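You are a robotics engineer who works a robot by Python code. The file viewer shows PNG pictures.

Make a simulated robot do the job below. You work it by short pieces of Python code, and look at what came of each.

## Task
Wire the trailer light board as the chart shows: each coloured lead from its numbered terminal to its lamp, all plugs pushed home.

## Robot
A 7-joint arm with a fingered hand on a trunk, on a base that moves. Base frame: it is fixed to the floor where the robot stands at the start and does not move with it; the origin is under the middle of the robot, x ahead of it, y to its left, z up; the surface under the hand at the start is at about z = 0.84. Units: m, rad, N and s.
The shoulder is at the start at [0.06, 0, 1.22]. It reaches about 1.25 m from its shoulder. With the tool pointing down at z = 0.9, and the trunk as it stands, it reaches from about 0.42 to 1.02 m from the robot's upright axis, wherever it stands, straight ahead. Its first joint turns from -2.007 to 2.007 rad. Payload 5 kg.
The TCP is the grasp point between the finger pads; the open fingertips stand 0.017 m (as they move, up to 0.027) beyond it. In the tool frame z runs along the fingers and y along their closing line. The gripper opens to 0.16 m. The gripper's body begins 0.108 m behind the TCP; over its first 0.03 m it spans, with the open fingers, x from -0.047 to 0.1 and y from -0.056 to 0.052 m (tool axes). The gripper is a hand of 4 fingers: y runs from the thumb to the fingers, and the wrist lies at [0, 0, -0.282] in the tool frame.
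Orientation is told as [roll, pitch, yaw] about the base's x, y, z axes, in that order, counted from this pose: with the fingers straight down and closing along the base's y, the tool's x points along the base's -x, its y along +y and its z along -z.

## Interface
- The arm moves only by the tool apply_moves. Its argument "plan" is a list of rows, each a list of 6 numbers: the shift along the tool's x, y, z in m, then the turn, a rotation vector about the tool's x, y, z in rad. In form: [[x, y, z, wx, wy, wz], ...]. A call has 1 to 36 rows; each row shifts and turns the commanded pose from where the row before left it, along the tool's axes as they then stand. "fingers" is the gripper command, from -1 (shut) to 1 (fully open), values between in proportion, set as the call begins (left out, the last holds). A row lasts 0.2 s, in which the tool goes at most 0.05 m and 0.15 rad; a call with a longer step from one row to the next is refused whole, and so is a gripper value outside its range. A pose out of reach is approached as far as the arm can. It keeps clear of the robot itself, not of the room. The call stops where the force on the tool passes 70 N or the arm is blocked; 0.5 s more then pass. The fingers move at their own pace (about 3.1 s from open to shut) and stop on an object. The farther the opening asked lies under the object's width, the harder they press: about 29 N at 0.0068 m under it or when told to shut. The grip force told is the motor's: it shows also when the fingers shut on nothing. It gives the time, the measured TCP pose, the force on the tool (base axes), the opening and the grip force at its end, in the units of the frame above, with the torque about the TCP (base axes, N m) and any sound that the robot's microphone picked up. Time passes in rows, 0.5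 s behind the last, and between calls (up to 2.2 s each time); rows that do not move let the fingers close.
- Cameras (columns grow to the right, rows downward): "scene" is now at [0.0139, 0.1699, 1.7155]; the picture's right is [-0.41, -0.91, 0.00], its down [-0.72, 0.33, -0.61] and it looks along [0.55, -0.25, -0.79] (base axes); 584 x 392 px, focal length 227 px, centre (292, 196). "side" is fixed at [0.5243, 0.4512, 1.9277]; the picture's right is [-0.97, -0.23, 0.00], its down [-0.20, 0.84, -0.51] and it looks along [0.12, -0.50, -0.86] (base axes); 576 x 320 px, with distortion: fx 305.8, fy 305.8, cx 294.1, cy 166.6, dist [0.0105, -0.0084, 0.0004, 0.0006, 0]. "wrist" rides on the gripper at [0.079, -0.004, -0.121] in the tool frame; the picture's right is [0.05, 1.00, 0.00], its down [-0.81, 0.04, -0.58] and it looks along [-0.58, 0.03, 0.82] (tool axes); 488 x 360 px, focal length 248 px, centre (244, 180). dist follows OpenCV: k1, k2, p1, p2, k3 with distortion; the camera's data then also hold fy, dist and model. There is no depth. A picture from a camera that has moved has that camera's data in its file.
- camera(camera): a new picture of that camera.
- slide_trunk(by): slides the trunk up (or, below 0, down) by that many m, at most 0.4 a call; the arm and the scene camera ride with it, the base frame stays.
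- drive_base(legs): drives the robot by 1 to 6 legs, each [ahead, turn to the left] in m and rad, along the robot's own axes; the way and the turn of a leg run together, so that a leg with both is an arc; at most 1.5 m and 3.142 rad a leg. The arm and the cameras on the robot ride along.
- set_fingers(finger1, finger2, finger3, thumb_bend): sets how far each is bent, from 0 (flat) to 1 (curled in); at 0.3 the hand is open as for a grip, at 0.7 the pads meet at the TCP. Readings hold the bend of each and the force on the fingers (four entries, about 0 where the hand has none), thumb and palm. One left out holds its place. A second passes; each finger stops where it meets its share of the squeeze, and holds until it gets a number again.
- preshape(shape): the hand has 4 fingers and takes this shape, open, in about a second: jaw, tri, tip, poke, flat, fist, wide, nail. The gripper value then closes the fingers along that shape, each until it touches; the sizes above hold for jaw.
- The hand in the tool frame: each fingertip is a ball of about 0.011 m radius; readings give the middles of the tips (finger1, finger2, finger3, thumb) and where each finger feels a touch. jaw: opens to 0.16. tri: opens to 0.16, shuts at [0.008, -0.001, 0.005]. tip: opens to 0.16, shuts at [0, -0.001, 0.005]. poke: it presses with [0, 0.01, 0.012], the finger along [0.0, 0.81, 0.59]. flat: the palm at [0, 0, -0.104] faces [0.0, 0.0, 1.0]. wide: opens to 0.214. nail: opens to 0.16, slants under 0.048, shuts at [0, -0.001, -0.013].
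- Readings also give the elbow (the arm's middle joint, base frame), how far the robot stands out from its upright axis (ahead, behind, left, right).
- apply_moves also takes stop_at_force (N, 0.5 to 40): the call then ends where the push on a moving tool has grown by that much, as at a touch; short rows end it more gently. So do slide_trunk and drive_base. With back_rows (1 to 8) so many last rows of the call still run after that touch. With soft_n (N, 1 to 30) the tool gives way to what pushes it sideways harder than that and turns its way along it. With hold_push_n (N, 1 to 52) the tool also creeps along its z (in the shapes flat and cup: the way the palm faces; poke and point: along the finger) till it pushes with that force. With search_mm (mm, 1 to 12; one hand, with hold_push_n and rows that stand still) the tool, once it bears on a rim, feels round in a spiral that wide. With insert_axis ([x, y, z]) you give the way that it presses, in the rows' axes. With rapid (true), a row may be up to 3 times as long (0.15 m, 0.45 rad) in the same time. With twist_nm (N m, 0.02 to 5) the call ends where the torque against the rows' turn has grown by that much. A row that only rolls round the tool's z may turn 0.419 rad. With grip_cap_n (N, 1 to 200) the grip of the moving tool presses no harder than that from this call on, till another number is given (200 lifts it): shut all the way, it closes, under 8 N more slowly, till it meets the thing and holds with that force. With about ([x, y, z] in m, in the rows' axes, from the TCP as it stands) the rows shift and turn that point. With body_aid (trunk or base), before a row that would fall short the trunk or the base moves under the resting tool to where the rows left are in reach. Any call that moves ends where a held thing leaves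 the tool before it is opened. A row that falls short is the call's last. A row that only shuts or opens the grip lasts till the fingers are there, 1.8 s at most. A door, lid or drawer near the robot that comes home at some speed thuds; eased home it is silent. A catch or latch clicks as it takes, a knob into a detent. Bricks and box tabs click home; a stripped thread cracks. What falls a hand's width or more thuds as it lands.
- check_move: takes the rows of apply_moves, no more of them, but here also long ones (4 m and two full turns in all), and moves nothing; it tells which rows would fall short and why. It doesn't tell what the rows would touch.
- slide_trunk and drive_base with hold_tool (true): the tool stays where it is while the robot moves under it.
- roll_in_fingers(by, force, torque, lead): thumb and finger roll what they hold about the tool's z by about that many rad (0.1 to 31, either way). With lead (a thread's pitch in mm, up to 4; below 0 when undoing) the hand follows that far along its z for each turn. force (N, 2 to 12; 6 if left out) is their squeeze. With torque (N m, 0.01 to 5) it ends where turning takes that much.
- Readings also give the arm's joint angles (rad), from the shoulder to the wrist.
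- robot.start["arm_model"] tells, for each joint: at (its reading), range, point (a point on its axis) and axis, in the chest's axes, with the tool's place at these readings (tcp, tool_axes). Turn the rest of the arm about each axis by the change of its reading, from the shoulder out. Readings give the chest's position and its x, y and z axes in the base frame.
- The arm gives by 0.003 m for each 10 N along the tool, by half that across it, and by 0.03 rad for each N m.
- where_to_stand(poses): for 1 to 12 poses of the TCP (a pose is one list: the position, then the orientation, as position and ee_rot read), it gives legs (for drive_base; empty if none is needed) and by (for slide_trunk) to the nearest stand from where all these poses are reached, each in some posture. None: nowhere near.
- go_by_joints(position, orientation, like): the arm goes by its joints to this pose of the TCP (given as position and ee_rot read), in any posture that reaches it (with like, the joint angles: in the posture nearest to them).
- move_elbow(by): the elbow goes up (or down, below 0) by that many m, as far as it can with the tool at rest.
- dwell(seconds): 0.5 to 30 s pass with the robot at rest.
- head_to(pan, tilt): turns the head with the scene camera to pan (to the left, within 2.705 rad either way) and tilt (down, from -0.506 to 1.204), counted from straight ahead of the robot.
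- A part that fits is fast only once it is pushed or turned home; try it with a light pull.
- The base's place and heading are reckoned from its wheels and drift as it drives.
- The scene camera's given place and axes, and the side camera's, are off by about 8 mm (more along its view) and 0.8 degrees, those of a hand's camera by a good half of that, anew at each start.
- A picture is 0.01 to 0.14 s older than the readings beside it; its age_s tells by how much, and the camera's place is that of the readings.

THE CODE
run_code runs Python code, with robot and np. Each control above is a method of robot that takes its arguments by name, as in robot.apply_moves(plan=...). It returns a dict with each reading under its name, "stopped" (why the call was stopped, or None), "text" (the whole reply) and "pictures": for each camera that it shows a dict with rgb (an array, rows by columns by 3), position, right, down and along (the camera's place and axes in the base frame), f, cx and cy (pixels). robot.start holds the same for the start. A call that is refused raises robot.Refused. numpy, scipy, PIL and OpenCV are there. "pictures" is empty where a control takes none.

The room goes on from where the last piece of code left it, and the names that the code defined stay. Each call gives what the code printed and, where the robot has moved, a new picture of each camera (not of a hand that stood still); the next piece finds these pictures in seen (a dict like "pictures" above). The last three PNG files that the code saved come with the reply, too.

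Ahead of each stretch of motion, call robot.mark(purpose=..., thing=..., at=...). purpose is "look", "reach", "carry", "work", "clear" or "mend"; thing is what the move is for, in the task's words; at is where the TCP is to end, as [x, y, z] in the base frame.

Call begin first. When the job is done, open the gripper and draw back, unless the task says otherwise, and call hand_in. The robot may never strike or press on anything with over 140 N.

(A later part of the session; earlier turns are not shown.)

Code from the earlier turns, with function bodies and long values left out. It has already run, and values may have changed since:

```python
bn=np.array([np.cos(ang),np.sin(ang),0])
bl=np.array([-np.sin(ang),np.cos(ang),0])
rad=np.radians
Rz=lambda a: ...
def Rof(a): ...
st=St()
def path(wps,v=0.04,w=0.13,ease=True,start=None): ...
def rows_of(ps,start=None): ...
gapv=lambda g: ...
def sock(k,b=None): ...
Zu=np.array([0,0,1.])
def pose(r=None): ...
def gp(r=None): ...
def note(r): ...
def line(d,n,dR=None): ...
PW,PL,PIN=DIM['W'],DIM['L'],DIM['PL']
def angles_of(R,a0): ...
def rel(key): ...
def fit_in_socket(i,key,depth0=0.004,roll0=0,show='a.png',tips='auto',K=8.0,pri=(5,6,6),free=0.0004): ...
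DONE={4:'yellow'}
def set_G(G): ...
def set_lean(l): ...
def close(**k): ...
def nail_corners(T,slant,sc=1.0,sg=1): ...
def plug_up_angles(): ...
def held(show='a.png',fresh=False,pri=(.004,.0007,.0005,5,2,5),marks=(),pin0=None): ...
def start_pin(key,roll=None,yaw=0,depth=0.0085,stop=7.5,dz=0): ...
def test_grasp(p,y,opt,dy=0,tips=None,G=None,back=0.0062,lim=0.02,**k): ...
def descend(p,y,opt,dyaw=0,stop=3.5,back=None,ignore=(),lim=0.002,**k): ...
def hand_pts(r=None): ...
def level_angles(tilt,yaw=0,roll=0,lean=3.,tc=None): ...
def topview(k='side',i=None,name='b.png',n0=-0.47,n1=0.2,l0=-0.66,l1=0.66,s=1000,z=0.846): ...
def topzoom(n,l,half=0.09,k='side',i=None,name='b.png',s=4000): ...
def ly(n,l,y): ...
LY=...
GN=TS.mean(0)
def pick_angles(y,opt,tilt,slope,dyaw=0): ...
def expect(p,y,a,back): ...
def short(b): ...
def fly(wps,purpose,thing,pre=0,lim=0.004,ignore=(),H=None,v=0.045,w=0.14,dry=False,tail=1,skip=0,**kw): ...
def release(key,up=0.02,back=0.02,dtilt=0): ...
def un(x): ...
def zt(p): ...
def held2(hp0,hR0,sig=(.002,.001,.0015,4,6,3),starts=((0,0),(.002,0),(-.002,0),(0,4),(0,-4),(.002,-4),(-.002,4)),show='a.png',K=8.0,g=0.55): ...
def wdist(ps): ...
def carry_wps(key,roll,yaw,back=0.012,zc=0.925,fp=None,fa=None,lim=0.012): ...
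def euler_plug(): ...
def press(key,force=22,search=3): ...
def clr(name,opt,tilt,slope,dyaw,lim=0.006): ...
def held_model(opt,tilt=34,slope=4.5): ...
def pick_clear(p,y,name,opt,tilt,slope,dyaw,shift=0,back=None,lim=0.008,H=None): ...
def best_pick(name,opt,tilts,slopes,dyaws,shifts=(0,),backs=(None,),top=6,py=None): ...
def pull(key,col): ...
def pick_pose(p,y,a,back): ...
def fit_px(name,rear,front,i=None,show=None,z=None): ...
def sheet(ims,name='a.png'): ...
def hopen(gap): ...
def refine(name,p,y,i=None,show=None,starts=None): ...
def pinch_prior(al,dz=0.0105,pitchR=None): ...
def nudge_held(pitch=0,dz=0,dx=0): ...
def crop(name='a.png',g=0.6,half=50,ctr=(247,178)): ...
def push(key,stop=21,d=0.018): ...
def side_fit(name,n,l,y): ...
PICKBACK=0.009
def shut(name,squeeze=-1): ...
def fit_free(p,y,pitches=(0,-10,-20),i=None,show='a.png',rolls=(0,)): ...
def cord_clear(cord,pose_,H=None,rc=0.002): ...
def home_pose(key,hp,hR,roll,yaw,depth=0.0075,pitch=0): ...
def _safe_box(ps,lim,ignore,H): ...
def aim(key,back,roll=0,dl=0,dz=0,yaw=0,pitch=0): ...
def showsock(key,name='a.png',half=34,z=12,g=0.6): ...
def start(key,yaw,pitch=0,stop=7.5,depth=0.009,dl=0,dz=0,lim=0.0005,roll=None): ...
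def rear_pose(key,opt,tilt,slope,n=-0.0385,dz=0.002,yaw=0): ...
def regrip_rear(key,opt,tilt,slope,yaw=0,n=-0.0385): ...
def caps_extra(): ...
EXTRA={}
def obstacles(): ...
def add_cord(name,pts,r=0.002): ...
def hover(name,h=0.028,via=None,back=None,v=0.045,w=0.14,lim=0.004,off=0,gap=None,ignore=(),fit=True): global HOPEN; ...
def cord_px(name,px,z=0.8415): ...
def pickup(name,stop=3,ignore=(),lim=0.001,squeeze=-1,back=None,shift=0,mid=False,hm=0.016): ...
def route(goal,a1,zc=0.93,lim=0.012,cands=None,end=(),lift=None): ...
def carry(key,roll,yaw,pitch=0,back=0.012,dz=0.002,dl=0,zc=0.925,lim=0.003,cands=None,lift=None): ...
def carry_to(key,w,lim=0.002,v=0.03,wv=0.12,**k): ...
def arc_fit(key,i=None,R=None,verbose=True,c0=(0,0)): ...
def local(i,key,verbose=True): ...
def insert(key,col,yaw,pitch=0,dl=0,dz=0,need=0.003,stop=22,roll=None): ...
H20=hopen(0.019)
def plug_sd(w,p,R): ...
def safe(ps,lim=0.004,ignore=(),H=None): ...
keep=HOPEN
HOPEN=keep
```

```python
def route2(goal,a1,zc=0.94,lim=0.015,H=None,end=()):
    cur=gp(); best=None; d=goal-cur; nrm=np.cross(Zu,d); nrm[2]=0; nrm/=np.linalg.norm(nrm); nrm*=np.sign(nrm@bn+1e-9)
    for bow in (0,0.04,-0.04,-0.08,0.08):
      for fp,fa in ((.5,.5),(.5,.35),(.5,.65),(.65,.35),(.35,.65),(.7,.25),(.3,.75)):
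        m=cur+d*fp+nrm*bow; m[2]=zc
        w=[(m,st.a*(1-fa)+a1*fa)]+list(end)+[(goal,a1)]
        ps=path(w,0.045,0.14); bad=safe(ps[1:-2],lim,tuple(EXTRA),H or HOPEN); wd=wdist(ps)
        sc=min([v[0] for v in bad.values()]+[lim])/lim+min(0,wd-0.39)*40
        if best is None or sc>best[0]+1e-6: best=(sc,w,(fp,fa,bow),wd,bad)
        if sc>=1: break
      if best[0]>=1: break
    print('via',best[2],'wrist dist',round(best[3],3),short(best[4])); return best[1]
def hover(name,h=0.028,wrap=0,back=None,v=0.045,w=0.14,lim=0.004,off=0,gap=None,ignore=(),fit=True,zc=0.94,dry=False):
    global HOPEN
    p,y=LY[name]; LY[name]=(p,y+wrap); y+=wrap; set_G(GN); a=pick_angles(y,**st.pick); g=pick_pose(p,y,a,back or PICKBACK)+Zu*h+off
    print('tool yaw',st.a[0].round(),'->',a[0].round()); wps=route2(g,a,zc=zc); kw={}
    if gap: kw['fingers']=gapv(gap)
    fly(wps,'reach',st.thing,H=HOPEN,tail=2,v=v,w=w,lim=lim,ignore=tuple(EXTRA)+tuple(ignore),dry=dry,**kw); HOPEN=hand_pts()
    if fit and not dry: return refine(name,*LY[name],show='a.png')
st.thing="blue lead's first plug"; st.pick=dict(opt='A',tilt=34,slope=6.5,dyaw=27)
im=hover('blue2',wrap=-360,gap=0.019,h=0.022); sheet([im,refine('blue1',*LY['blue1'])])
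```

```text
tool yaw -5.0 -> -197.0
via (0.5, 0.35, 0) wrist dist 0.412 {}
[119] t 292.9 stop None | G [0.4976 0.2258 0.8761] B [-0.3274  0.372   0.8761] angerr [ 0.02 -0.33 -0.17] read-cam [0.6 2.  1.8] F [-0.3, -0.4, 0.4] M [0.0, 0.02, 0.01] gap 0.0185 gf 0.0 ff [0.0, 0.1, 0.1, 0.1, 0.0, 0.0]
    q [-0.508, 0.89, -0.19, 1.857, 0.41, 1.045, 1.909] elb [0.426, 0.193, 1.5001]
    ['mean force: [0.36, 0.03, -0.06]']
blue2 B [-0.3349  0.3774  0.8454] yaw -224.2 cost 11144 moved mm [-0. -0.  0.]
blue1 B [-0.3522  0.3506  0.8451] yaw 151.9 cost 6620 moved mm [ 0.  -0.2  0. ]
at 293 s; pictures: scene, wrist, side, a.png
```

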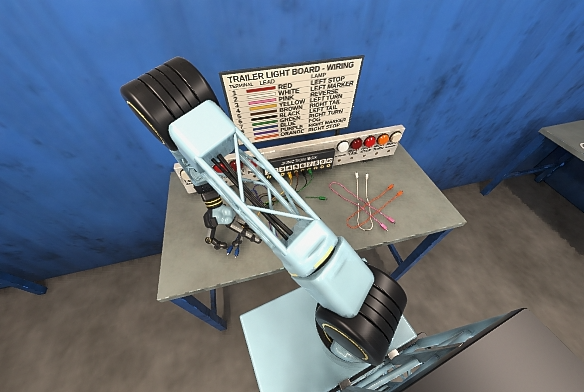

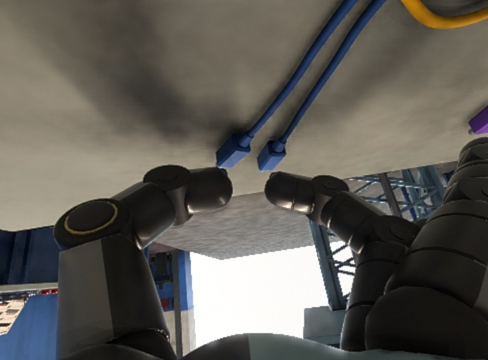

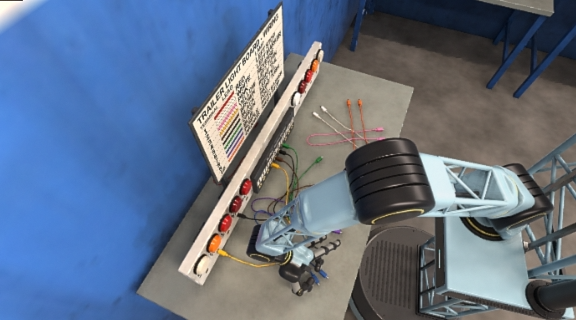

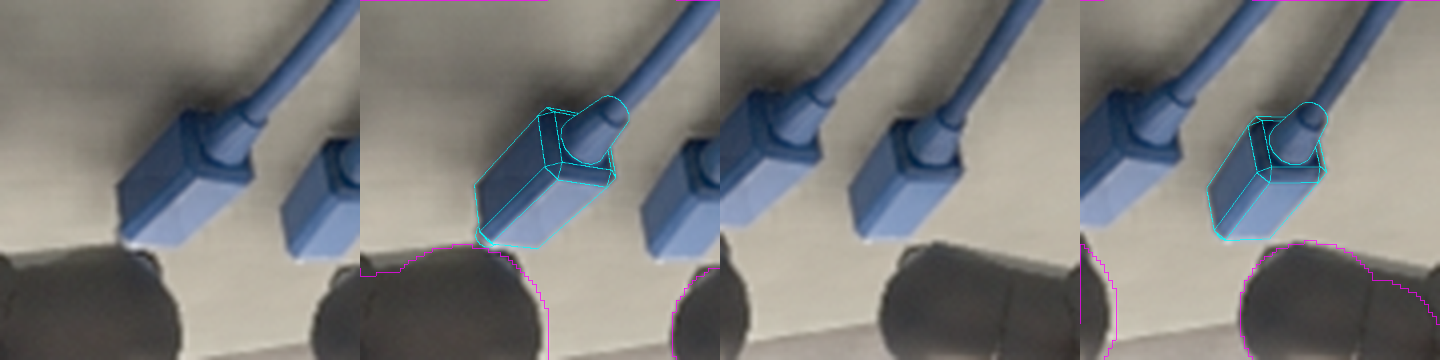

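```python
print(short(pick_clear(*LY['blue2'],'blue2',shift=-0.001,back=0.009,**st.pick)))
pickup('blue2',back=0.009,shift=-0.001,lim=-0.001)
```

```text
{'f2-blue1': -0.4}
[120] t 294.9 stop stopped in row 6: the force on the tool changed by as much as was asked; the commanded pose now lies on the row's line, as far along as the tool got | G [0.5018 0.2279 0.8558] B [-0.3237  0.3747  0.8558] angerr [-0.11 -0.2   0.05] read-cam [-1.2 -0.   0.1] F [0.1, 0.3, 1.1] M [0.03, 0.02, -0.01] gap 0.0185 gf 0.0 ff [0.0, 0.1, 0.0, 0.1, 0.8, 0.0]
    q [-0.506, 0.93, -0.183, 1.836, 0.415, 1.028, 1.901] elb [0.4346, 0.2023, 1.4828]
    ['touch: [-, -, -, [0.0084, -0.0232, -0.0021]]', "stopped in row 6: the force on the tool changed by as much as was asked; the commanded pose now lies on the row's line, as far along as the tool got"]
   tip heights mm [24.  19.7 56.2 14.2] touch z [None, None, None, 0.8387] zt 0.8389 off along,across mm -2.3 -3.2
[121] t 297.0 stop None | G [0.5006 0.2294 0.8576] B [-0.3251  0.376   0.8576] angerr [-0.01 -0.23 -0.  ] read-cam [-0.4  0.6  0. ] F [0.8, -0.5, 3.1] M [0.01, -0.03, -0.01] gap 0.1318 gf 23.2 ff [0.0, 23.4, 0.1, 0.0, 22.5, 0.0]
    q [-0.506, 0.929, -0.183, 1.836, 0.414, 1.028, 1.902] elb [0.4372, 0.1988, 1.4842]
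    ['mean force: [0.7, 0.65, 3.4]', 'touch: [-, [0.0008, 0.0052, -0.0056], -, [0.0023, -0.0079, -0.0024]]']
   tips [0.0004, 0.0119, -0.0135] [0.0, -0.0176, -0.0141] behind centre mm 9.0
held: shift mm [ 2.1  0.1 -0.2] rot [-0.8  0.1 -0.4] cost 7189 [7679, 7686, 7748, 7675, 7812] tips mid in plug mm [-11.3  -1.3  10.4]
   plug roll,pitch,yaw [  5.7   0.1 162.5] pinch square to -197.2
at 297 s; pictures: scene, wrist, side, a.png
```

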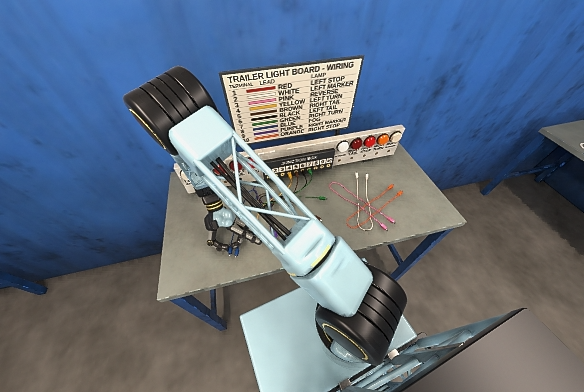

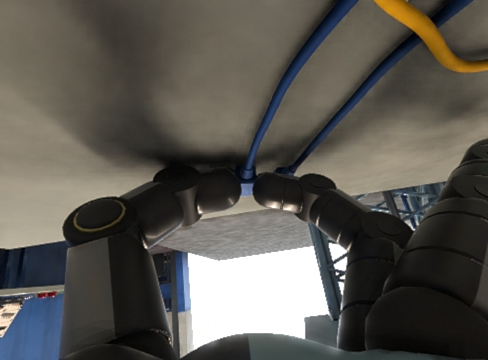

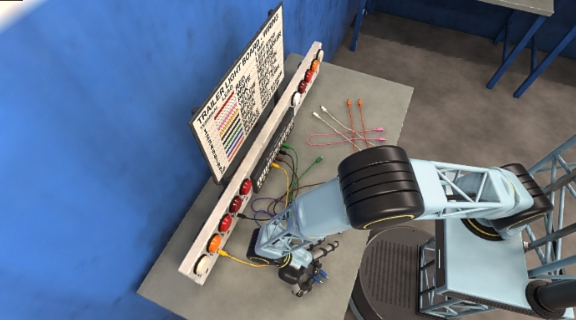

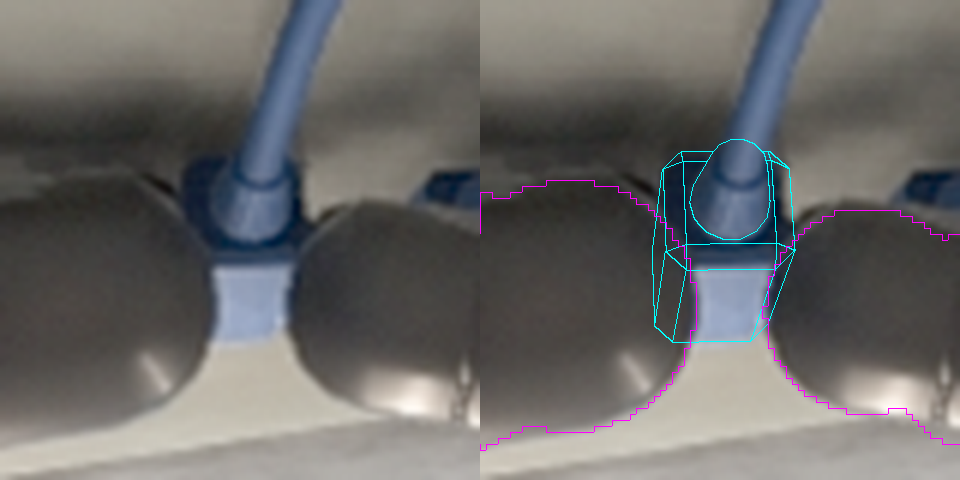

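```python
for depth in (0.0045,0.012):
  for roll in (-4,4,12,20):
    print(depth,roll,[short(safe([home_pose('FOG',st.hp,st.hR,roll,yaw,depth=depth)],0.006)) for yaw in (-1,2)])
```

```text
0.0045 -4 [{'f3-board': -1.4, 'f3-lampsL': 3.6, 'th-jbox': -1.3, 'th2-jbox': -2.8}, {'f3-board': 5.4, 'th-jbox': -3.8, 'th2-jbox': -5.3}]
0.0045 4 [{'f3-board': -1.3, 'f3-lampsL': -2.3, 'th-jbox': -1.7, 'th2-jbox': -3.2}, {'f3-board': 5.2, 'f3-lampsL': 0.2, 'th-jbox': -4.0, 'th2-jbox': -5.5}]
0.0045 12 [{'f3-board': -1.2, 'f3-lampsL': -8.0, 'th-jbox': -1.8, 'th2-jbox': -3.3}, {'f3-board': 4.9, 'f3-lampsL': -6.4, 'th-jbox': -4.1, 'th2-jbox': -5.6}]
0.0045 20 [{'f3-board': -1.0, 'f3-lampsL': -12.9, 'th-jbox': -1.8, 'th2-jbox': -3.3}, {'f3-board': 4.5, 'f3-lampsL': -11.8, 'th-jbox': -4.1, 'th2-jbox': -5.6}]
0.012 -4 [{'f3-board': -8.9, 'f3-lampsL': -3.8, 'th-jbox': -7.7, 'th2-jbox': -9.2}, {'f3-board': -2.1, 'f3-lampsL': 0.3, 'th-jbox': -10.4, 'th2-jbox': -11.9}]
0.012 4 [{'f3-board': -8.8, 'f3-lampsL': -8.9, 'th-jbox': -8.9, 'th2-jbox': -10.4}, {'f3-board': -2.3, 'f3-lampsL': -4.7, 'th-jbox': -11.5, 'th2-jbox': -13.0}]
0.012 12 [{'f3-board': -8.7, 'f3-lampsL': -13.9, 'th-jbox': -9.2, 'th2-jbox': -10.7}, {'f3-board': -2.6, 'f3-lampsL': -9.7, 'th-jbox': -11.6, 'th2-jbox': -13.1}]
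0.012 20 [{'f3-board': -8.5, 'f3-lampsL': -19.0, 'th-jbox': -9.2, 'th2-jbox': -10.7}, {'f3-board': -3.0, 'f3-lampsL': -14.7, 'th-jbox': -11.6, 'th2-jbox': -13.1}]
at 297 s; pictures: none, as the robot has not moved
```

```python
for depth in (0.0045,):
  for pitch in (0,-3):
   for roll in (-12,-16,-19,-22):
    print(pitch,roll,[short(safe([home_pose('FOG',st.hp,st.hR,roll,yaw,depth=depth,pitch=pitch)],0.006)) for yaw in (-0.5,1)])
st.soff=np.zeros(3)
for tilt in (42,48):
  for slope in (-12,-6,0):
    g,a=rear_pose('FOG','A',tilt,slope,yaw=0); print(tilt,slope,short(safe([(g+bn*d-Rof(a)@GN,Rof(a)) for d in (0,0.0075)],0.007)))
```

```text
0 -12 [{'f3-board': -0.3, 'th-jbox': -0.7, 'th2-jbox': -2.2}, {'f3-board': 3.2, 'th-jbox': -2.0, 'th2-jbox': -3.5}]
0 -16 [{'f3-board': -0.3, 'th-jbox': 0.1, 'th2-jbox': -1.4}, {'f3-board': 3.2, 'th-jbox': -1.2, 'th2-jbox': -2.7}]
0 -19 [{'f3-board': -0.3, 'th-jbox': 0.9, 'th2-jbox': -0.6, 'f2-plugLTAIL': 4.9}, {'f3-board': 3.2, 'th-jbox': -0.4, 'th2-jbox': -1.9}]
0 -22 [{'f1-table': 0.5, 'f3-board': -0.3, 'th-jbox': 1.9, 'th2-jbox': 0.4, 'f2-plugLTAIL': 2.4}, {'f1-table': 0.5, 'f3-board': 3.2, 'th-jbox': 0.6, 'th2-jbox': -0.9, 'f2-plugLTAIL': 4.0}]
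-3 -12 [{'f3-board': 0.3, 'th-jbox': 0.2, 'th2-jbox': -1.3}, {'f3-board': 3.7, 'th-jbox': -1.1, 'th2-jbox': -2.6}]
-3 -16 [{'f3-board': -0.2, 'th-jbox': 1.1, 'th2-jbox': -0.4}, {'f3-board': 3.2, 'th-jbox': -0.2, 'th2-jbox': -1.7}]
-3 -19 [{'f1-table': 3.4, 'f3-board': -0.6, 'th-jbox': 1.9, 'th2-jbox': 0.4, 'f2-plugLTAIL': 3.5}, {'f1-table': 3.4, 'f3-board': 2.9, 'th-jbox': 0.6, 'th2-jbox': -0.9, 'f2-plugLTAIL': 5.1}]
-3 -22 [{'f1-table': -2.9, 'f3-board': -0.9, 'th-jbox': 2.9, 'th2-jbox': 1.4, 'f2-plugLTAIL': 1.2}, {'f1-table': -2.9, 'f3-board': 2.5, 'th-jbox': 1.6, 'th2-jbox': 0.1, 'f2-plugLTAIL': 2.9}]
42 -12 {'th2-jbox': -1.4, 'f3-board': 5.8, 'th-jbox': 0.1}
42 -6 {'th2-jbox': -1.6, 'f3-board': 5.8, 'th-jbox': -0.1}
42 0 {'th2-jbox': -1.6, 'f3-board': 5.7, 'th-jbox': -0.1}
48 -12 {'f1-table': 5.6, 'th2-jbox': -1.1, 'th-jbox': 0.4}
48 -6 {'th2-jbox': -1.2, 'th-jbox': 0.3}
48 0 {'th2-jbox': -1.3, 'th-jbox': 0.2}
at 297 s; pictures: none, as the robot has not moved
```

```python
def carry_to(key,w,lim=0.002,v=0.03,wv=0.12,**k):
    fly(w,'carry',st.thing,skip=2,v=v,w=wv,tail=2,lim=lim,**k); look_held(key)
def look_held(key):
    local(st.i,key); held2(st.hp,st.hR,sig=(.0012,.0005,.001,3,3 if st.a[1]>0 else 1.2,1.2),K=12,show=None,starts=((0,0),(0,3),(0,-3))); d=rel(key); showsock(key,z=9); return d
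carry('FOG',-16,0.3,pitch=-2,back=0.014,dz=0.004,dl=0.002,zc=0.93)
```

```text
via (0.5, 0.5, 0) wrist dist 0.511 {}
[122] t 303.6 stop None | G [0.7779 0.0225 0.8933] B [-0.0165  0.2195  0.8933] angerr [ 0.16  0.63 -0.4 ] read-cam [1.  1.1 0.8] F [0.3, 0.1, 0.0] M [0.03, 0.02, 0.01] gap 0.131 gf 22.1 ff [0.0, 23.0, 0.1, 0.1, 20.7, 0.0]
    q [-0.361, 0.778, -0.216, 2.089, -2.361, 0.319, 1.07] elb [0.4212, 0.1286, 1.5448]
    ['mean force: [-0.03, 0.45, -0.3]', 'touch: [-, [0.0014, 0.0047, -0.004], -, [0.0017, -0.0081, -0.0022]]']
   arc FOG l,z mm [-0.8 -0.6] R 8.25 inliers 24 of 24
held: shift mm [ 0.6 -0.  -0. ] rot [-0.3 -0.9 -0.2] cost 3361 [5046, 5039, 5001] tips mid in plug mm [-11.3  -0.4   9.9]
pin tip from FOG: n -15.8 l 0.1 z 0.1 mm; roll,pitch,yaw [-16.3  -2.3   0. ]
at 304 s; pictures: scene, wrist, side, a.png
```

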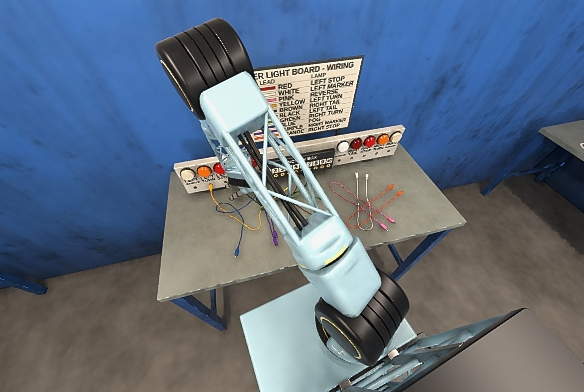

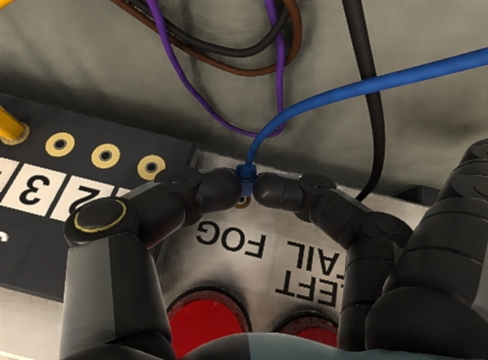

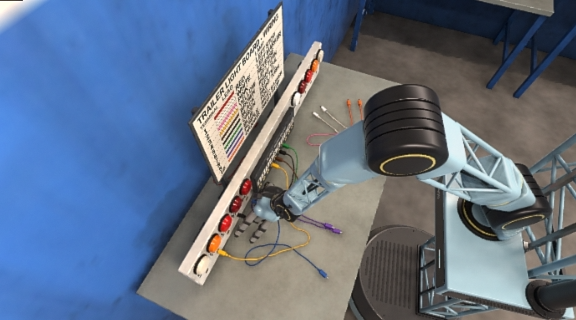

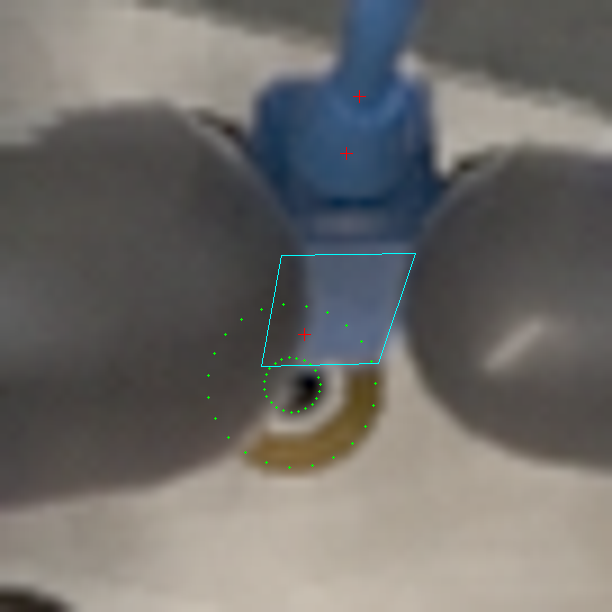

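```python
d=start('FOG',0.3,pitch=-2,roll=-17,lim=-0.003)
```

```text
[123] t 305.7 stop stopped in row 8: the force on the tool changed by as much as was asked; the commanded pose now lies on the row's line, as far along as the tool got | G [0.7961 0.02   0.8944] B [0.0019 0.2201 0.8944] angerr [ 0.26 -0.21  0.32] read-cam [-0.   1.   1.5] F [-0.5, -0.1, 0.2] M [0.02, 0.0, 0.01] gap 0.131 gf 22.1 ff [0.0, 22.9, 0.1, 0.1, 21.3, 0.0]
    q [-0.379, 0.794, -0.25, 2.051, -2.356, 0.281, 1.056] elb [0.4238, 0.1317, 1.5376]
    ['touch: [-, [0.0016, 0.0051, -0.004], -, [-0.0003, -0.0077, -0.0027]]', "stopped in row 8: the force on the tool changed by as much as was asked; the commanded pose now lies on the row's line, as far along as the tool got"]
   arc FOG l,z mm [-0.1 -0.4] R 8.25 inliers 9 of 9
   socket offset from 1 neighbours [ 0.2 -0.6]
pin tip from FOG: n 1.9 l -0.3 z 0.7 mm; roll,pitch,yaw [-16.7  -2.2   0.6]
at 306 s; pictures: scene, wrist, side, a.png
```

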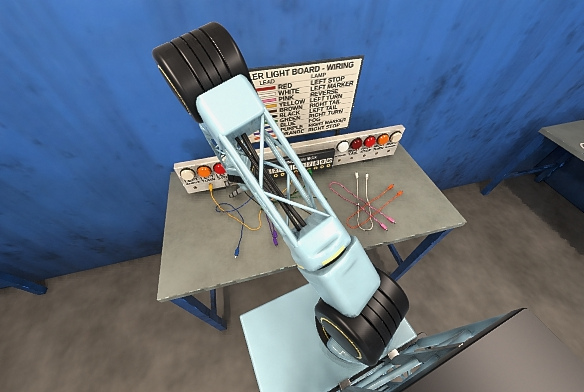

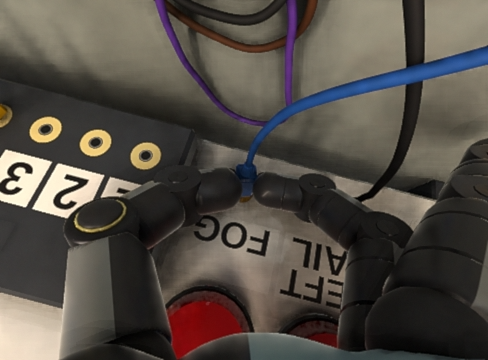

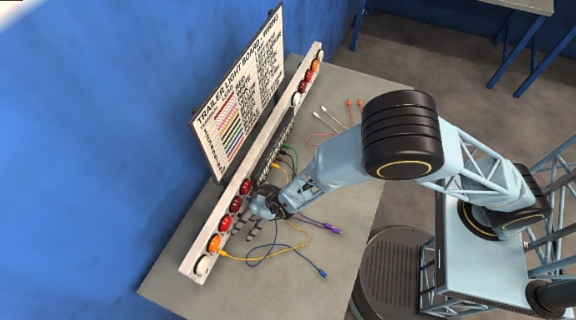

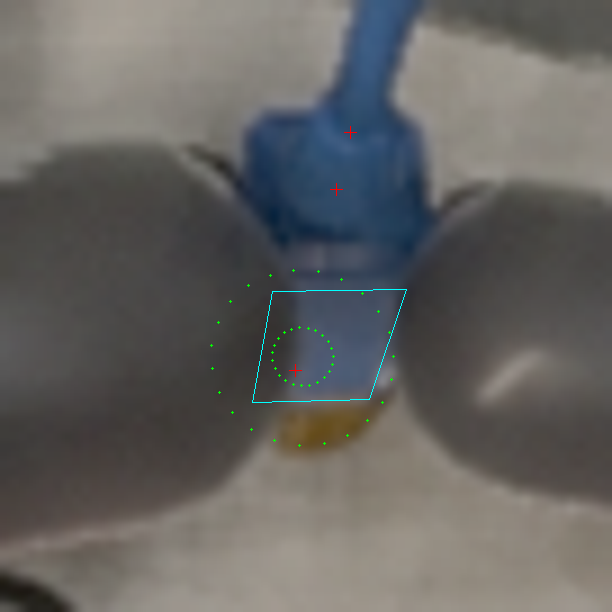

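```python
r=robot.apply_moves(plan=line(bn*0.005,3)+[[0.]*6]*2); note(r); rel('FOG'); showsock('FOG',z=9)
```

```text
[124] t 306.8 stop None | G [0.7958 0.0184 0.8955] B [0.0018 0.2185 0.8955] angerr [ 0.26 -0.12  0.38] read-cam [0.4 2.3 0.5] F [-9.4, 3.3, -0.1] M [0.0, -0.03, 0.02] gap 0.1309 gf 23.6 ff [0.0, 24.9, 0.0, 0.0, 21.9, 0.0]
    q [-0.375, 0.794, -0.25, 2.049, -2.356, 0.278, 1.051] elb [0.4238, 0.1317, 1.5376]
    ['mean force: [-8.9, 2.35, -0.66]', 'touch: [-, [-0.0003, 0.005, -0.0044], -, [-0.0003, -0.0075, -0.0021]]']
pin tip from FOG: n 1.8 l -2.0 z 1.8 mm; roll,pitch,yaw [-16.7  -2.1   0.7]
at 307 s; pictures: scene, wrist, side, a.png
```

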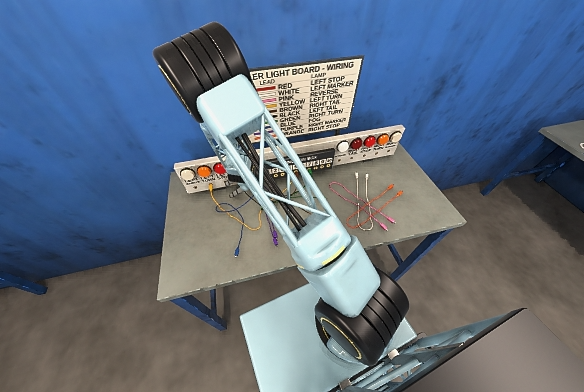

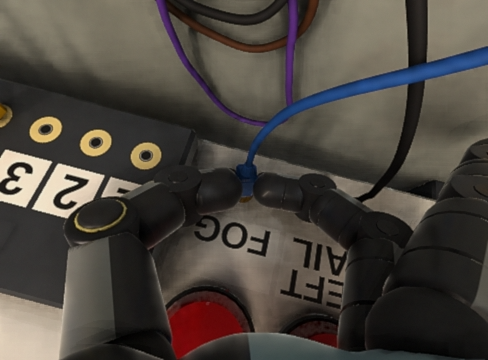

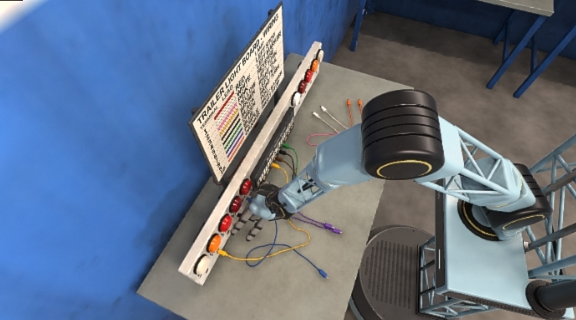

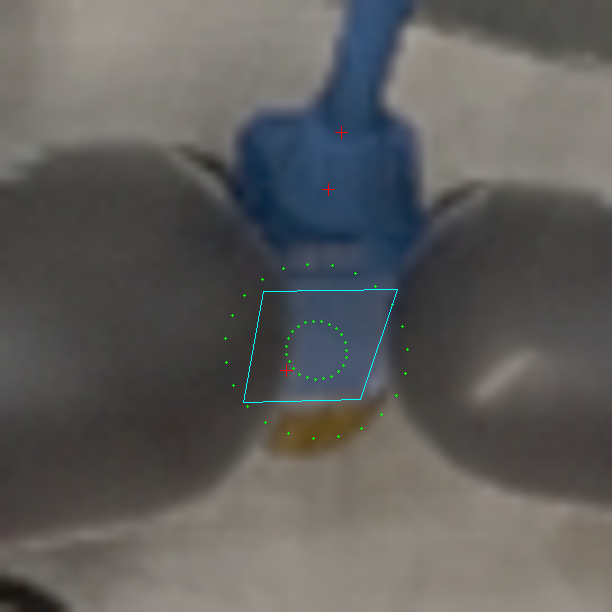

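```python
st.soff=-0.0004*bl-0.0005*Zu
for tilt,slope,yaw in ((45,-10,-1.5),(48,-10,-2.5),(46,-13,-2)):
    g,a=rear_pose('FOG','A',tilt,slope,yaw=yaw); print(tilt,slope,yaw,short(safe([(g+bn*d-Rof(a)@GN,Rof(a)) for d in (0,0.006)],0.007)))
robot.apply_moves(plan=line(-bn*0.0045,1))
regrip_rear('FOG','A',46,-11,yaw=-2,n=-0.039)
st.inp=fit_in_socket(st.i,'FOG',depth0=0.004,roll0=-16,pri=(8,4,6))
```

```text
45 -10 -1.5 {'f3-board': 5.5, 'th-jbox': 3.2, 'th2-jbox': 1.7}
48 -10 -2.5 {'f3-board': 4.8, 'th-jbox': 4.0, 'th2-jbox': 2.5}
46 -13 -2 {'f1-table': 4.1, 'f3-board': 4.9, 'th-jbox': 3.7, 'th2-jbox': 2.2}
[125] t 310.3 stop None | G [0.7549 0.0271 0.8947] B [-0.0399  0.2201  0.8947] angerr [-0.08 -0.06 -0.23] read-cam [ 0.3 -0.5 -0.2] F [0.7, 0.8, 0.6] M [0.07, -0.01, -0.02] gap 0.0257 gf 0.0 ff [0.0, 0.0, 0.1, 0.0, 0.1, 0.0]
    q [-0.197, 0.82, -0.035, 2.149, -2.602, 0.646, 1.283] elb [0.4489, 0.0765, 1.5306]
   arc FOG l,z mm [-0.4  0.3] R 8.25 inliers 18 of 18
   tips [[-39.8, 23.3, -4.2], [-39.2, -23.1, 4.1]]
FOG: pin in by -10.2 of 9.5 mm; off l,z [0.7 0.5] roll,pitch,yaw [-11.6   0.1   2.8] cost 10590
at 310 s; pictures: scene, wrist, side, a.png
```

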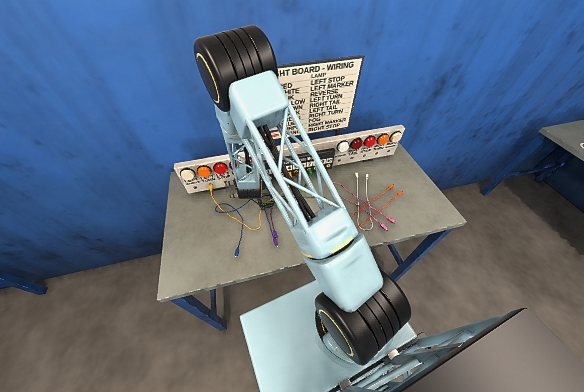

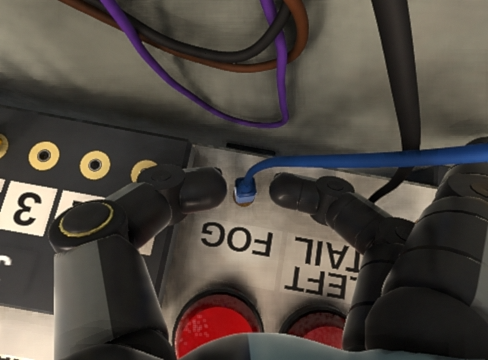

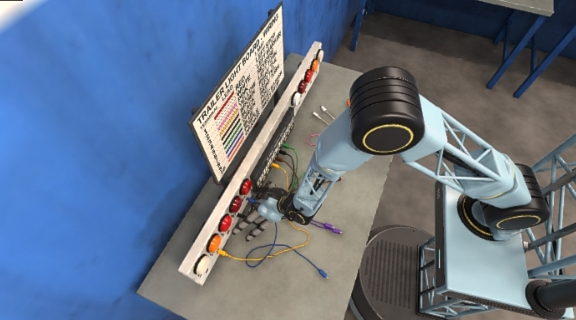

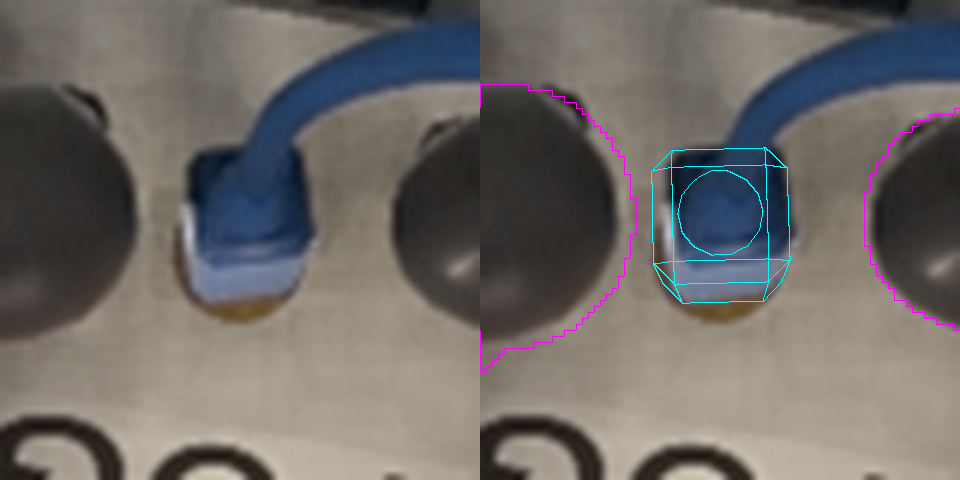

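```python
def pull(key,col,need=2.5):
    f=np.array(st.r['force'])@bn; d=(5.0-f)*0.00045
    robot.mark(purpose="work",thing=st.thing+": light pull",at=[float(x) for x in pose()[0]-bn*0.002]); g0=gp()
    r=robot.apply_moves(plan=line(-bn*d,2)+[[0.]*6]*2); note(r)
    f=np.array(r['force'])@bn; print('   pull N',round(f,1),'hand came back mm',round((g0-gp())@bn*1e3,1))
    DONE[key]=col
    if f<need: print('PULL NOT FELT'); raise SystemExit
robot.apply_moves(plan=[[0.]*6]*2,fingers=-1); r=robot.set_fingers(finger1=0,finger3=0); note(r)
if r['grasp_force']<6: raise SystemExit
if push('FOG',22,0.02): pull('FOG','blue',need=1)
```

```text
[126] t 313.1 stop None | G [0.7547 0.0276 0.8948] B [-0.0402  0.2205  0.8948] angerr [-0.17 -0.06 -0.13] read-cam [ 0.3 -0.5 -0.2] F [-2.3, 1.5, -1.1] M [-0.01, -0.01, 0.01] gap 0.1308 gf 11.5 ff [0.1, 12.1, 0.0, 0.1, 10.6, 0.0]
    q [-0.197, 0.82, -0.035, 2.149, -2.604, 0.646, 1.281] elb [0.4489, 0.0765, 1.5306]
    ['mean force: [-1.59, 1.57, 0.09]', 'touch: [-, [-0.0061, 0.0052, -0.0037], -, [-0.0011, -0.0078, -0.0041]]']
[127] t 315.4 stop stopped in row 9: the force on the tool changed by as much as was asked; the commanded pose now lies on the row's line, as far along as the tool got | G [0.7615 0.0247 0.8955] B [-0.033   0.2188  0.8955] angerr [-0.26  0.12 -0.29] read-cam [-0.5  1.6  1. ] F [-6.2, 3.1, 3.5] M [-0.04, -0.09, 0.04] gap 0.1309 gf 13.6 ff [0.0, 14.7, 0.0, 0.1, 12.4, 0.1]
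    q [-0.19, 0.824, -0.031, 2.133, -2.597, 0.634, 1.267] elb [0.4468, 0.0737, 1.5303]
    ['touch: [-, [-0.0043, 0.0053, -0.0067], -, [-0.0007, -0.0083, -0.0064]]', 'heard: snap', "stopped in row 9: the force on the tool changed by as much as was asked; the commanded pose now lies on the row's line, as far along as the tool got"]
   moved n,l,z mm [ 7.2 -1.7  0.6] SNAP
[128] t 316.2 stop None | G [0.759  0.0265 0.8951] B [-0.0358  0.2202  0.8951] angerr [-0.09  0.1  -0.23] read-cam [ 0.6 -0.7 -0.1] F [2.1, 0.7, 2.2] M [-0.04, 0.02, 0.02] gap 0.1304 gf 10.9 ff [0.0, 11.2, 0.1, 0.0, 9.6, 0.0]
    q [-0.188, 0.824, -0.03, 2.138, -2.597, 0.639, 1.269] elb [0.4468, 0.0737, 1.5303]
    ['mean force: [1.63, 2.09, 1.94]', 'touch: [-, [-0.005, 0.0046, -0.0051], -, [-0.0009, -0.0076, -0.005]]']
   pull N 1.9 hand came back mm 2.8
at 316 s; pictures: scene, wrist, side, a.png
```

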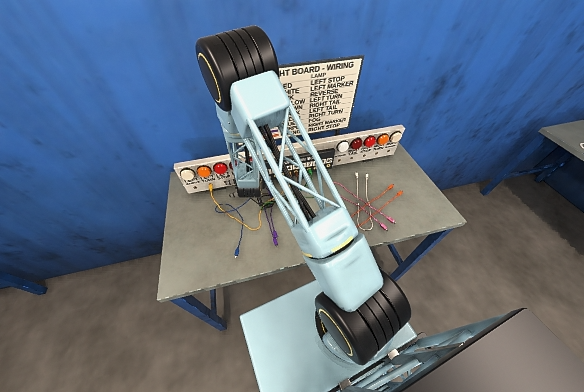

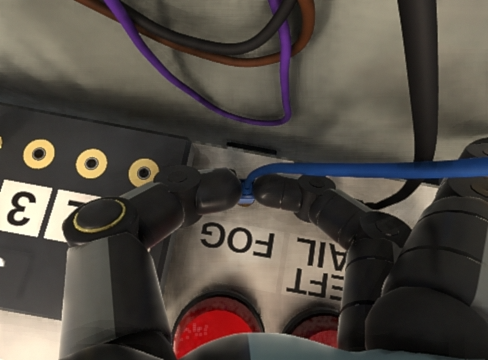

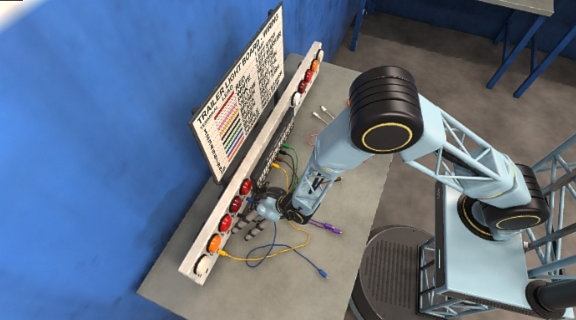

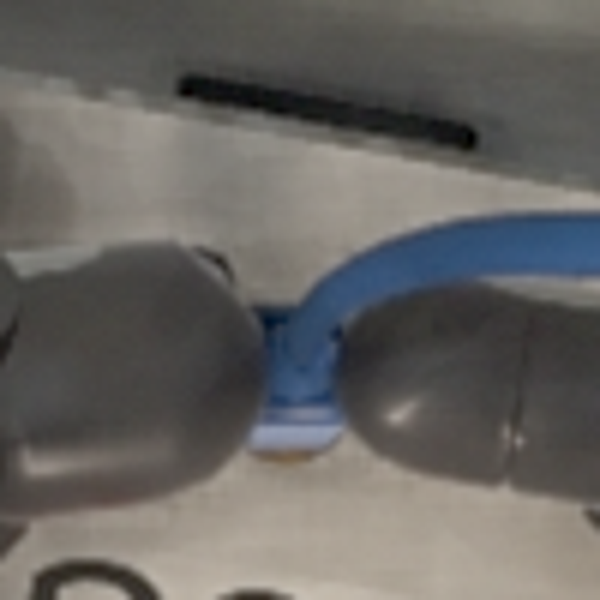

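```python
release('FOG',up=0.04,back=0.022,dtilt=-8); HOPEN=hand_pts(); topview()
```

```text
[129] t 319.1 stop None | G [0.737  0.0289 0.9331] B [-0.0579  0.2188  0.9331] angerr [ 0.22  0.06 -0.12] read-cam [0.4 1.5 0.1] F [-1.5, 0.9, 0.2] M [0.01, 0.0, 0.02] gap 0.0239 gf 0.0 ff [0.0, 0.1, 0.1, 0.0, 0.1, 0.0]
    q [-0.248, 0.7, -0.098, 2.157, -2.438, 0.394, 1.134] elb [0.4041, 0.0827, 1.5759]
at 319 s; pictures: scene, wrist, side, b.png
```

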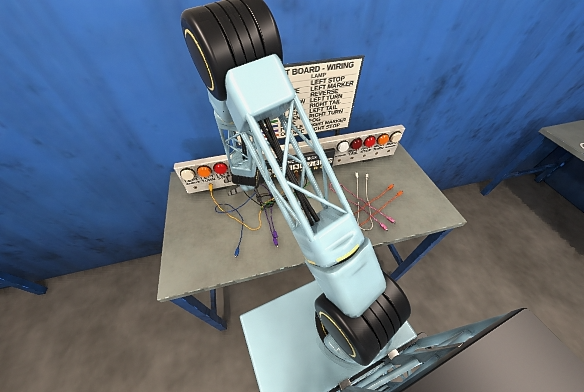

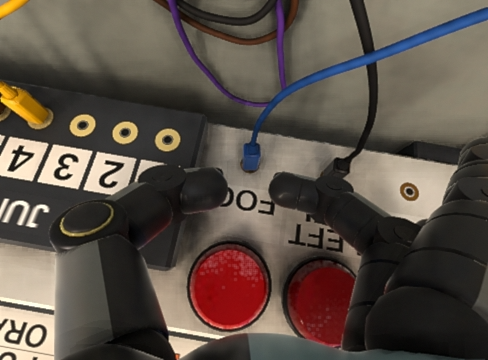

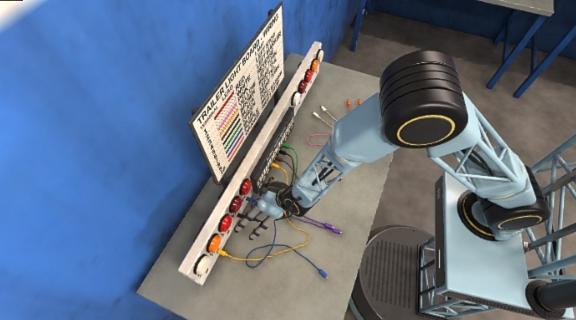

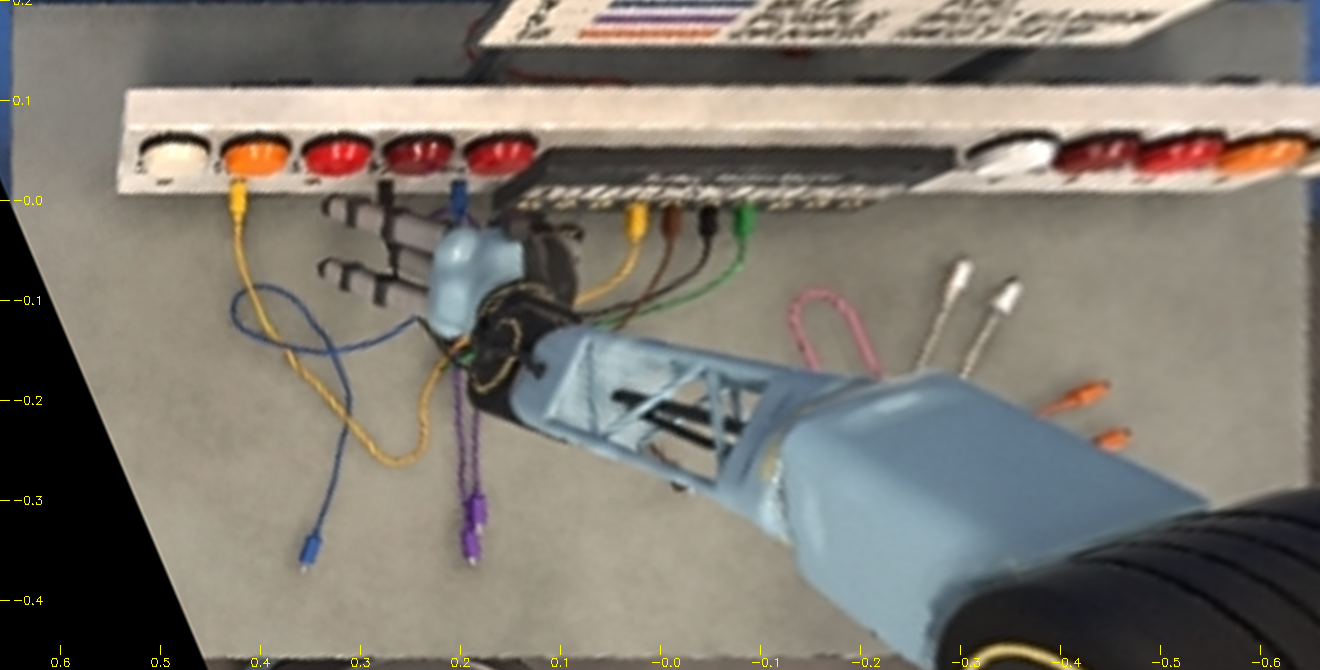

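```python
side_fit('purple1',-0.315,0.183,-190); side_fit('purple2',-0.349,0.188,-186)
st.thing="blue lead's second plug"; st.pick=dict(opt='A',tilt=34,slope=4.5,dyaw=6)
hover('blue1',wrap=-360,h=0.022,zc=0.95)
print(short(pick_clear(*LY['blue1'],'blue1',back=0.010,**st.pick)))
pickup('blue1',back=0.010)
```

```text
tool yaw -11.0 -> -201.0
via (0.5, 0.35, 0) wrist dist 0.528 {}
[130] t 324.9 stop None | G [0.478  0.204  0.8756] B [-0.343   0.3471  0.8756] angerr [-0.15  0.07  0.31] read-cam [-1.1  0.6  1.5] F [0.3, 0.3, -0.2] M [-0.05, -0.04, 0.01] gap 0.0237 gf 0.0 ff [0.1, 0.0, 0.0, 0.0, 0.0, 0.0]
    q [-0.415, 0.853, -0.129, 1.95, 0.421, 0.965, 1.904] elb [0.4335, 0.1569, 1.514]
    ['mean force: [0.23, 0.03, -0.27]']
blue1 B [-0.3533  0.3514  0.8451] yaw -209.8 cost 6592 moved mm [-1.1  0.8  0. ]
{'f1-table': 4.6}
[131] t 326.9 stop stopped in row 6: the force on the tool changed by as much as was asked; the commanded pose now lies on the row's line, as far along as the tool got | G [0.476  0.2053 0.8556] B [-0.3452  0.3481  0.8556] angerr [-0.33  0.09 -0.25] read-cam [0.4 0.9 0.8] F [-1.1, 0.4, 0.5] M [0.03, -0.03, 0.01] gap 0.024 gf 0.1 ff [0.1, 0.0, 0.1, 0.0, 0.7, 0.1]
    q [-0.403, 0.888, -0.122, 1.946, 0.452, 0.934, 1.906] elb [0.4436, 0.1594, 1.5011]
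    ['touch: [-, -, -, [0.0084, -0.0265, -0.002]]', "stopped in row 6: the force on the tool changed by as much as was asked; the commanded pose now lies on the row's line, as far along as the tool got"]
   tip heights mm [19.9 19.8 52.6 14.5] touch z [None, None, None, 0.8385] zt 0.8386 off along,across mm 1.3 0.4
[132] t 329.5 stop None | G [0.476  0.2053 0.8556] B [-0.3452  0.3481  0.8556] angerr [ 0.05 -0.1  -0.19] read-cam [0.3 2.  1.5] F [-0.7, 0.1, 0.3] M [0.02, 0.0, 0.02] gap 0.1324 gf 22.4 ff [0.0, 22.5, 0.1, 0.0, 22.8, 0.1]
    q [-0.401, 0.885, -0.12, 1.951, 0.456, 0.929, 1.902] elb [0.4436, 0.1582, 1.5006]
    ['mean force: [0.09, -0.39, 0.64]', 'touch: [-, [0.0018, 0.0044, -0.0065], -, [0.0011, -0.0087, -0.006]]']
   tips [0.0003, 0.0116, -0.0116] [0.0, -0.0173, -0.0139] behind centre mm 8.7
held: shift mm [ 1.7 -0.1 -0.5] rot [-0.6 -0.7 -0.1] cost 6012 [6491, 6512, 6478, 6506, 6499] tips mid in plug mm [-10.5  -1.2  10.7]
   plug roll,pitch,yaw [  3.8  -0.7 155.9] pinch square to -203.8
at 330 s; pictures: scene, wrist, side, a.png
```

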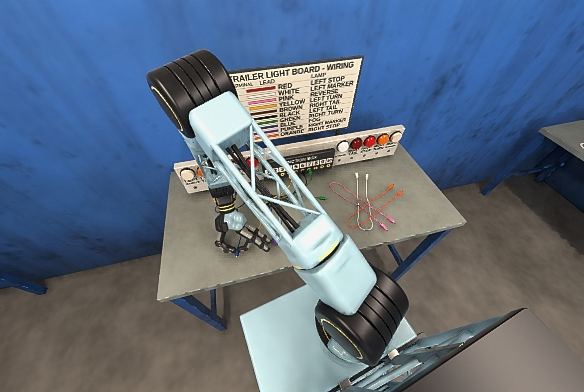

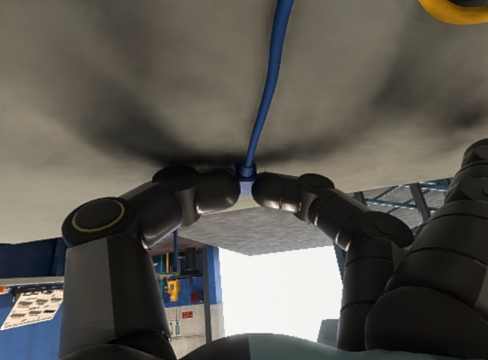

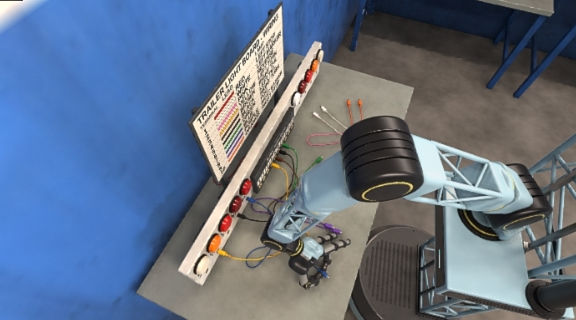

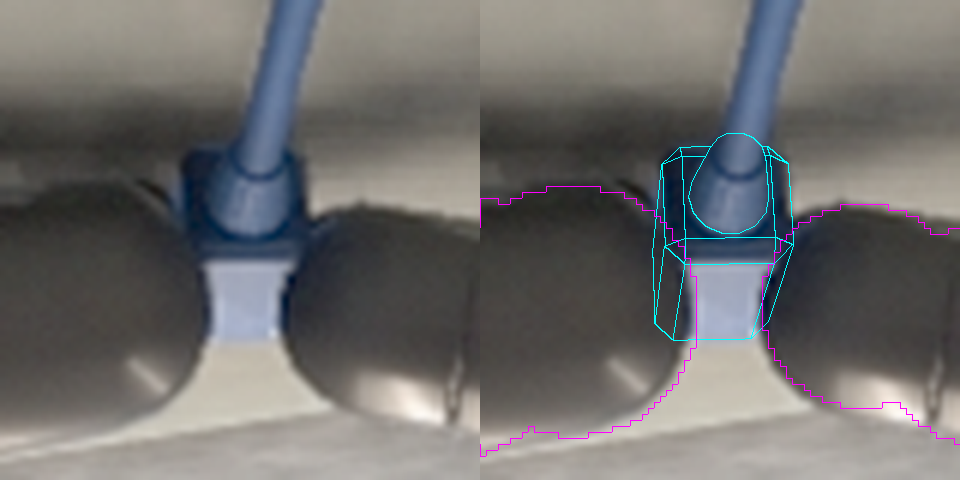

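```python
def carry_long(key,roll,yaw,pitch=0,back=0.013,dz=0.002,dl=0,zc=0.95,cands=None,lift=None,checks=(0.62,),fmax=4.0,end=None):
    g,a=aim(key,back,roll=roll,yaw=yaw,pitch=pitch,dz=dz,dl=dl)
    w=route(g,a,zc=zc,end=end or [(g-bn*0.025+Zu*0.006,a)],cands=cands,lift=lift); ps=path(w,0.04,0.13)
    bad=safe(ps[2:],0.003); rows=rows_of(ps); rr=rows if len(rows)<=36 else rows_of(path(w,0.04*len(rows)/33,0.13*len(rows)/33))
    t=robot.check_move(plan=rr)['text']
    if bad or not t.startswith('every row is in reach'): print('NOT MOVED',bad,t[:500]); raise SystemExit
    robot.mark(purpose='carry',thing=st.thing,at=[float(x) for x in ps[-1][0]])
    cuts=[0]+[int(len(rows)*c) for c in checks]+[len(rows)]
    for a0,a1 in zip(cuts[:-1],cuts[1:]):
        r=robot.apply_moves(plan=rows[a0:a1]+([[0.]*6]*2 if a1==len(rows) else [])); F=np.linalg.norm(r['force']); print('   rows to',a1,'of',len(rows),'force',r['force'],'grip',r['grasp_force'])
        if r['stopped'] or (a1<len(rows) and F>fmax):
            note(r); st.a=angles_of(pose()[1],st.a*(1-a1/len(rows))+a*a1/len(rows)); topview(); print('HALTED'); raise SystemExit
    st.a=np.array(a); note(r); look_held(key)
carry_long(8,16,4); topview()
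```

```text
via (0.5, 0.5, 0.04) wrist dist 0.408 {}
   rows to 19 of 31 force [0.7, 0.1, 0.6] grip 22.4
   rows to 31 of 31 force [-0.4, -0.2, -0.7] grip 22.6
[133] t 339.1 stop None | G [ 0.7075 -0.2721  0.8969] B [-0.0355 -0.0827  0.8969] angerr [ 0.11 -0.02 -0.15] read-cam [-1.1  0.4 -0.2] F [-0.4, -0.2, -0.7] M [-0.04, -0.02, -0.02] gap 0.1316 gf 22.6 ff [0.0, 23.0, 0.1, 0.1, 21.7, 0.1]
    q [1.255, 0.99, 0.771, 2.037, -2.618, -0.037, 0.377] elb [0.2235, -0.4034, 1.4686]
    ['mean force: [0.28, 0.05, -0.1]', 'touch: [-, [0.0011, 0.0048, -0.0054], -, [0.0012, -0.0092, -0.004]]']
   arc 8 l,z mm [0.5 0.4] R 9.7 inliers 12 of 12
held: shift mm [-0.6 -0.1 -0.5] rot [-0.3 -0.6 -0. ] cost 2968 [3283, 3304, 3296] tips mid in plug mm [-9.8 -1.6 11.2]
pin tip from 8: n -14.0 l 1.7 z 1.7 mm; roll,pitch,yaw [15.8 -0.6  3.7]
at 339 s; pictures: scene, wrist, side, a.png, b.png
```

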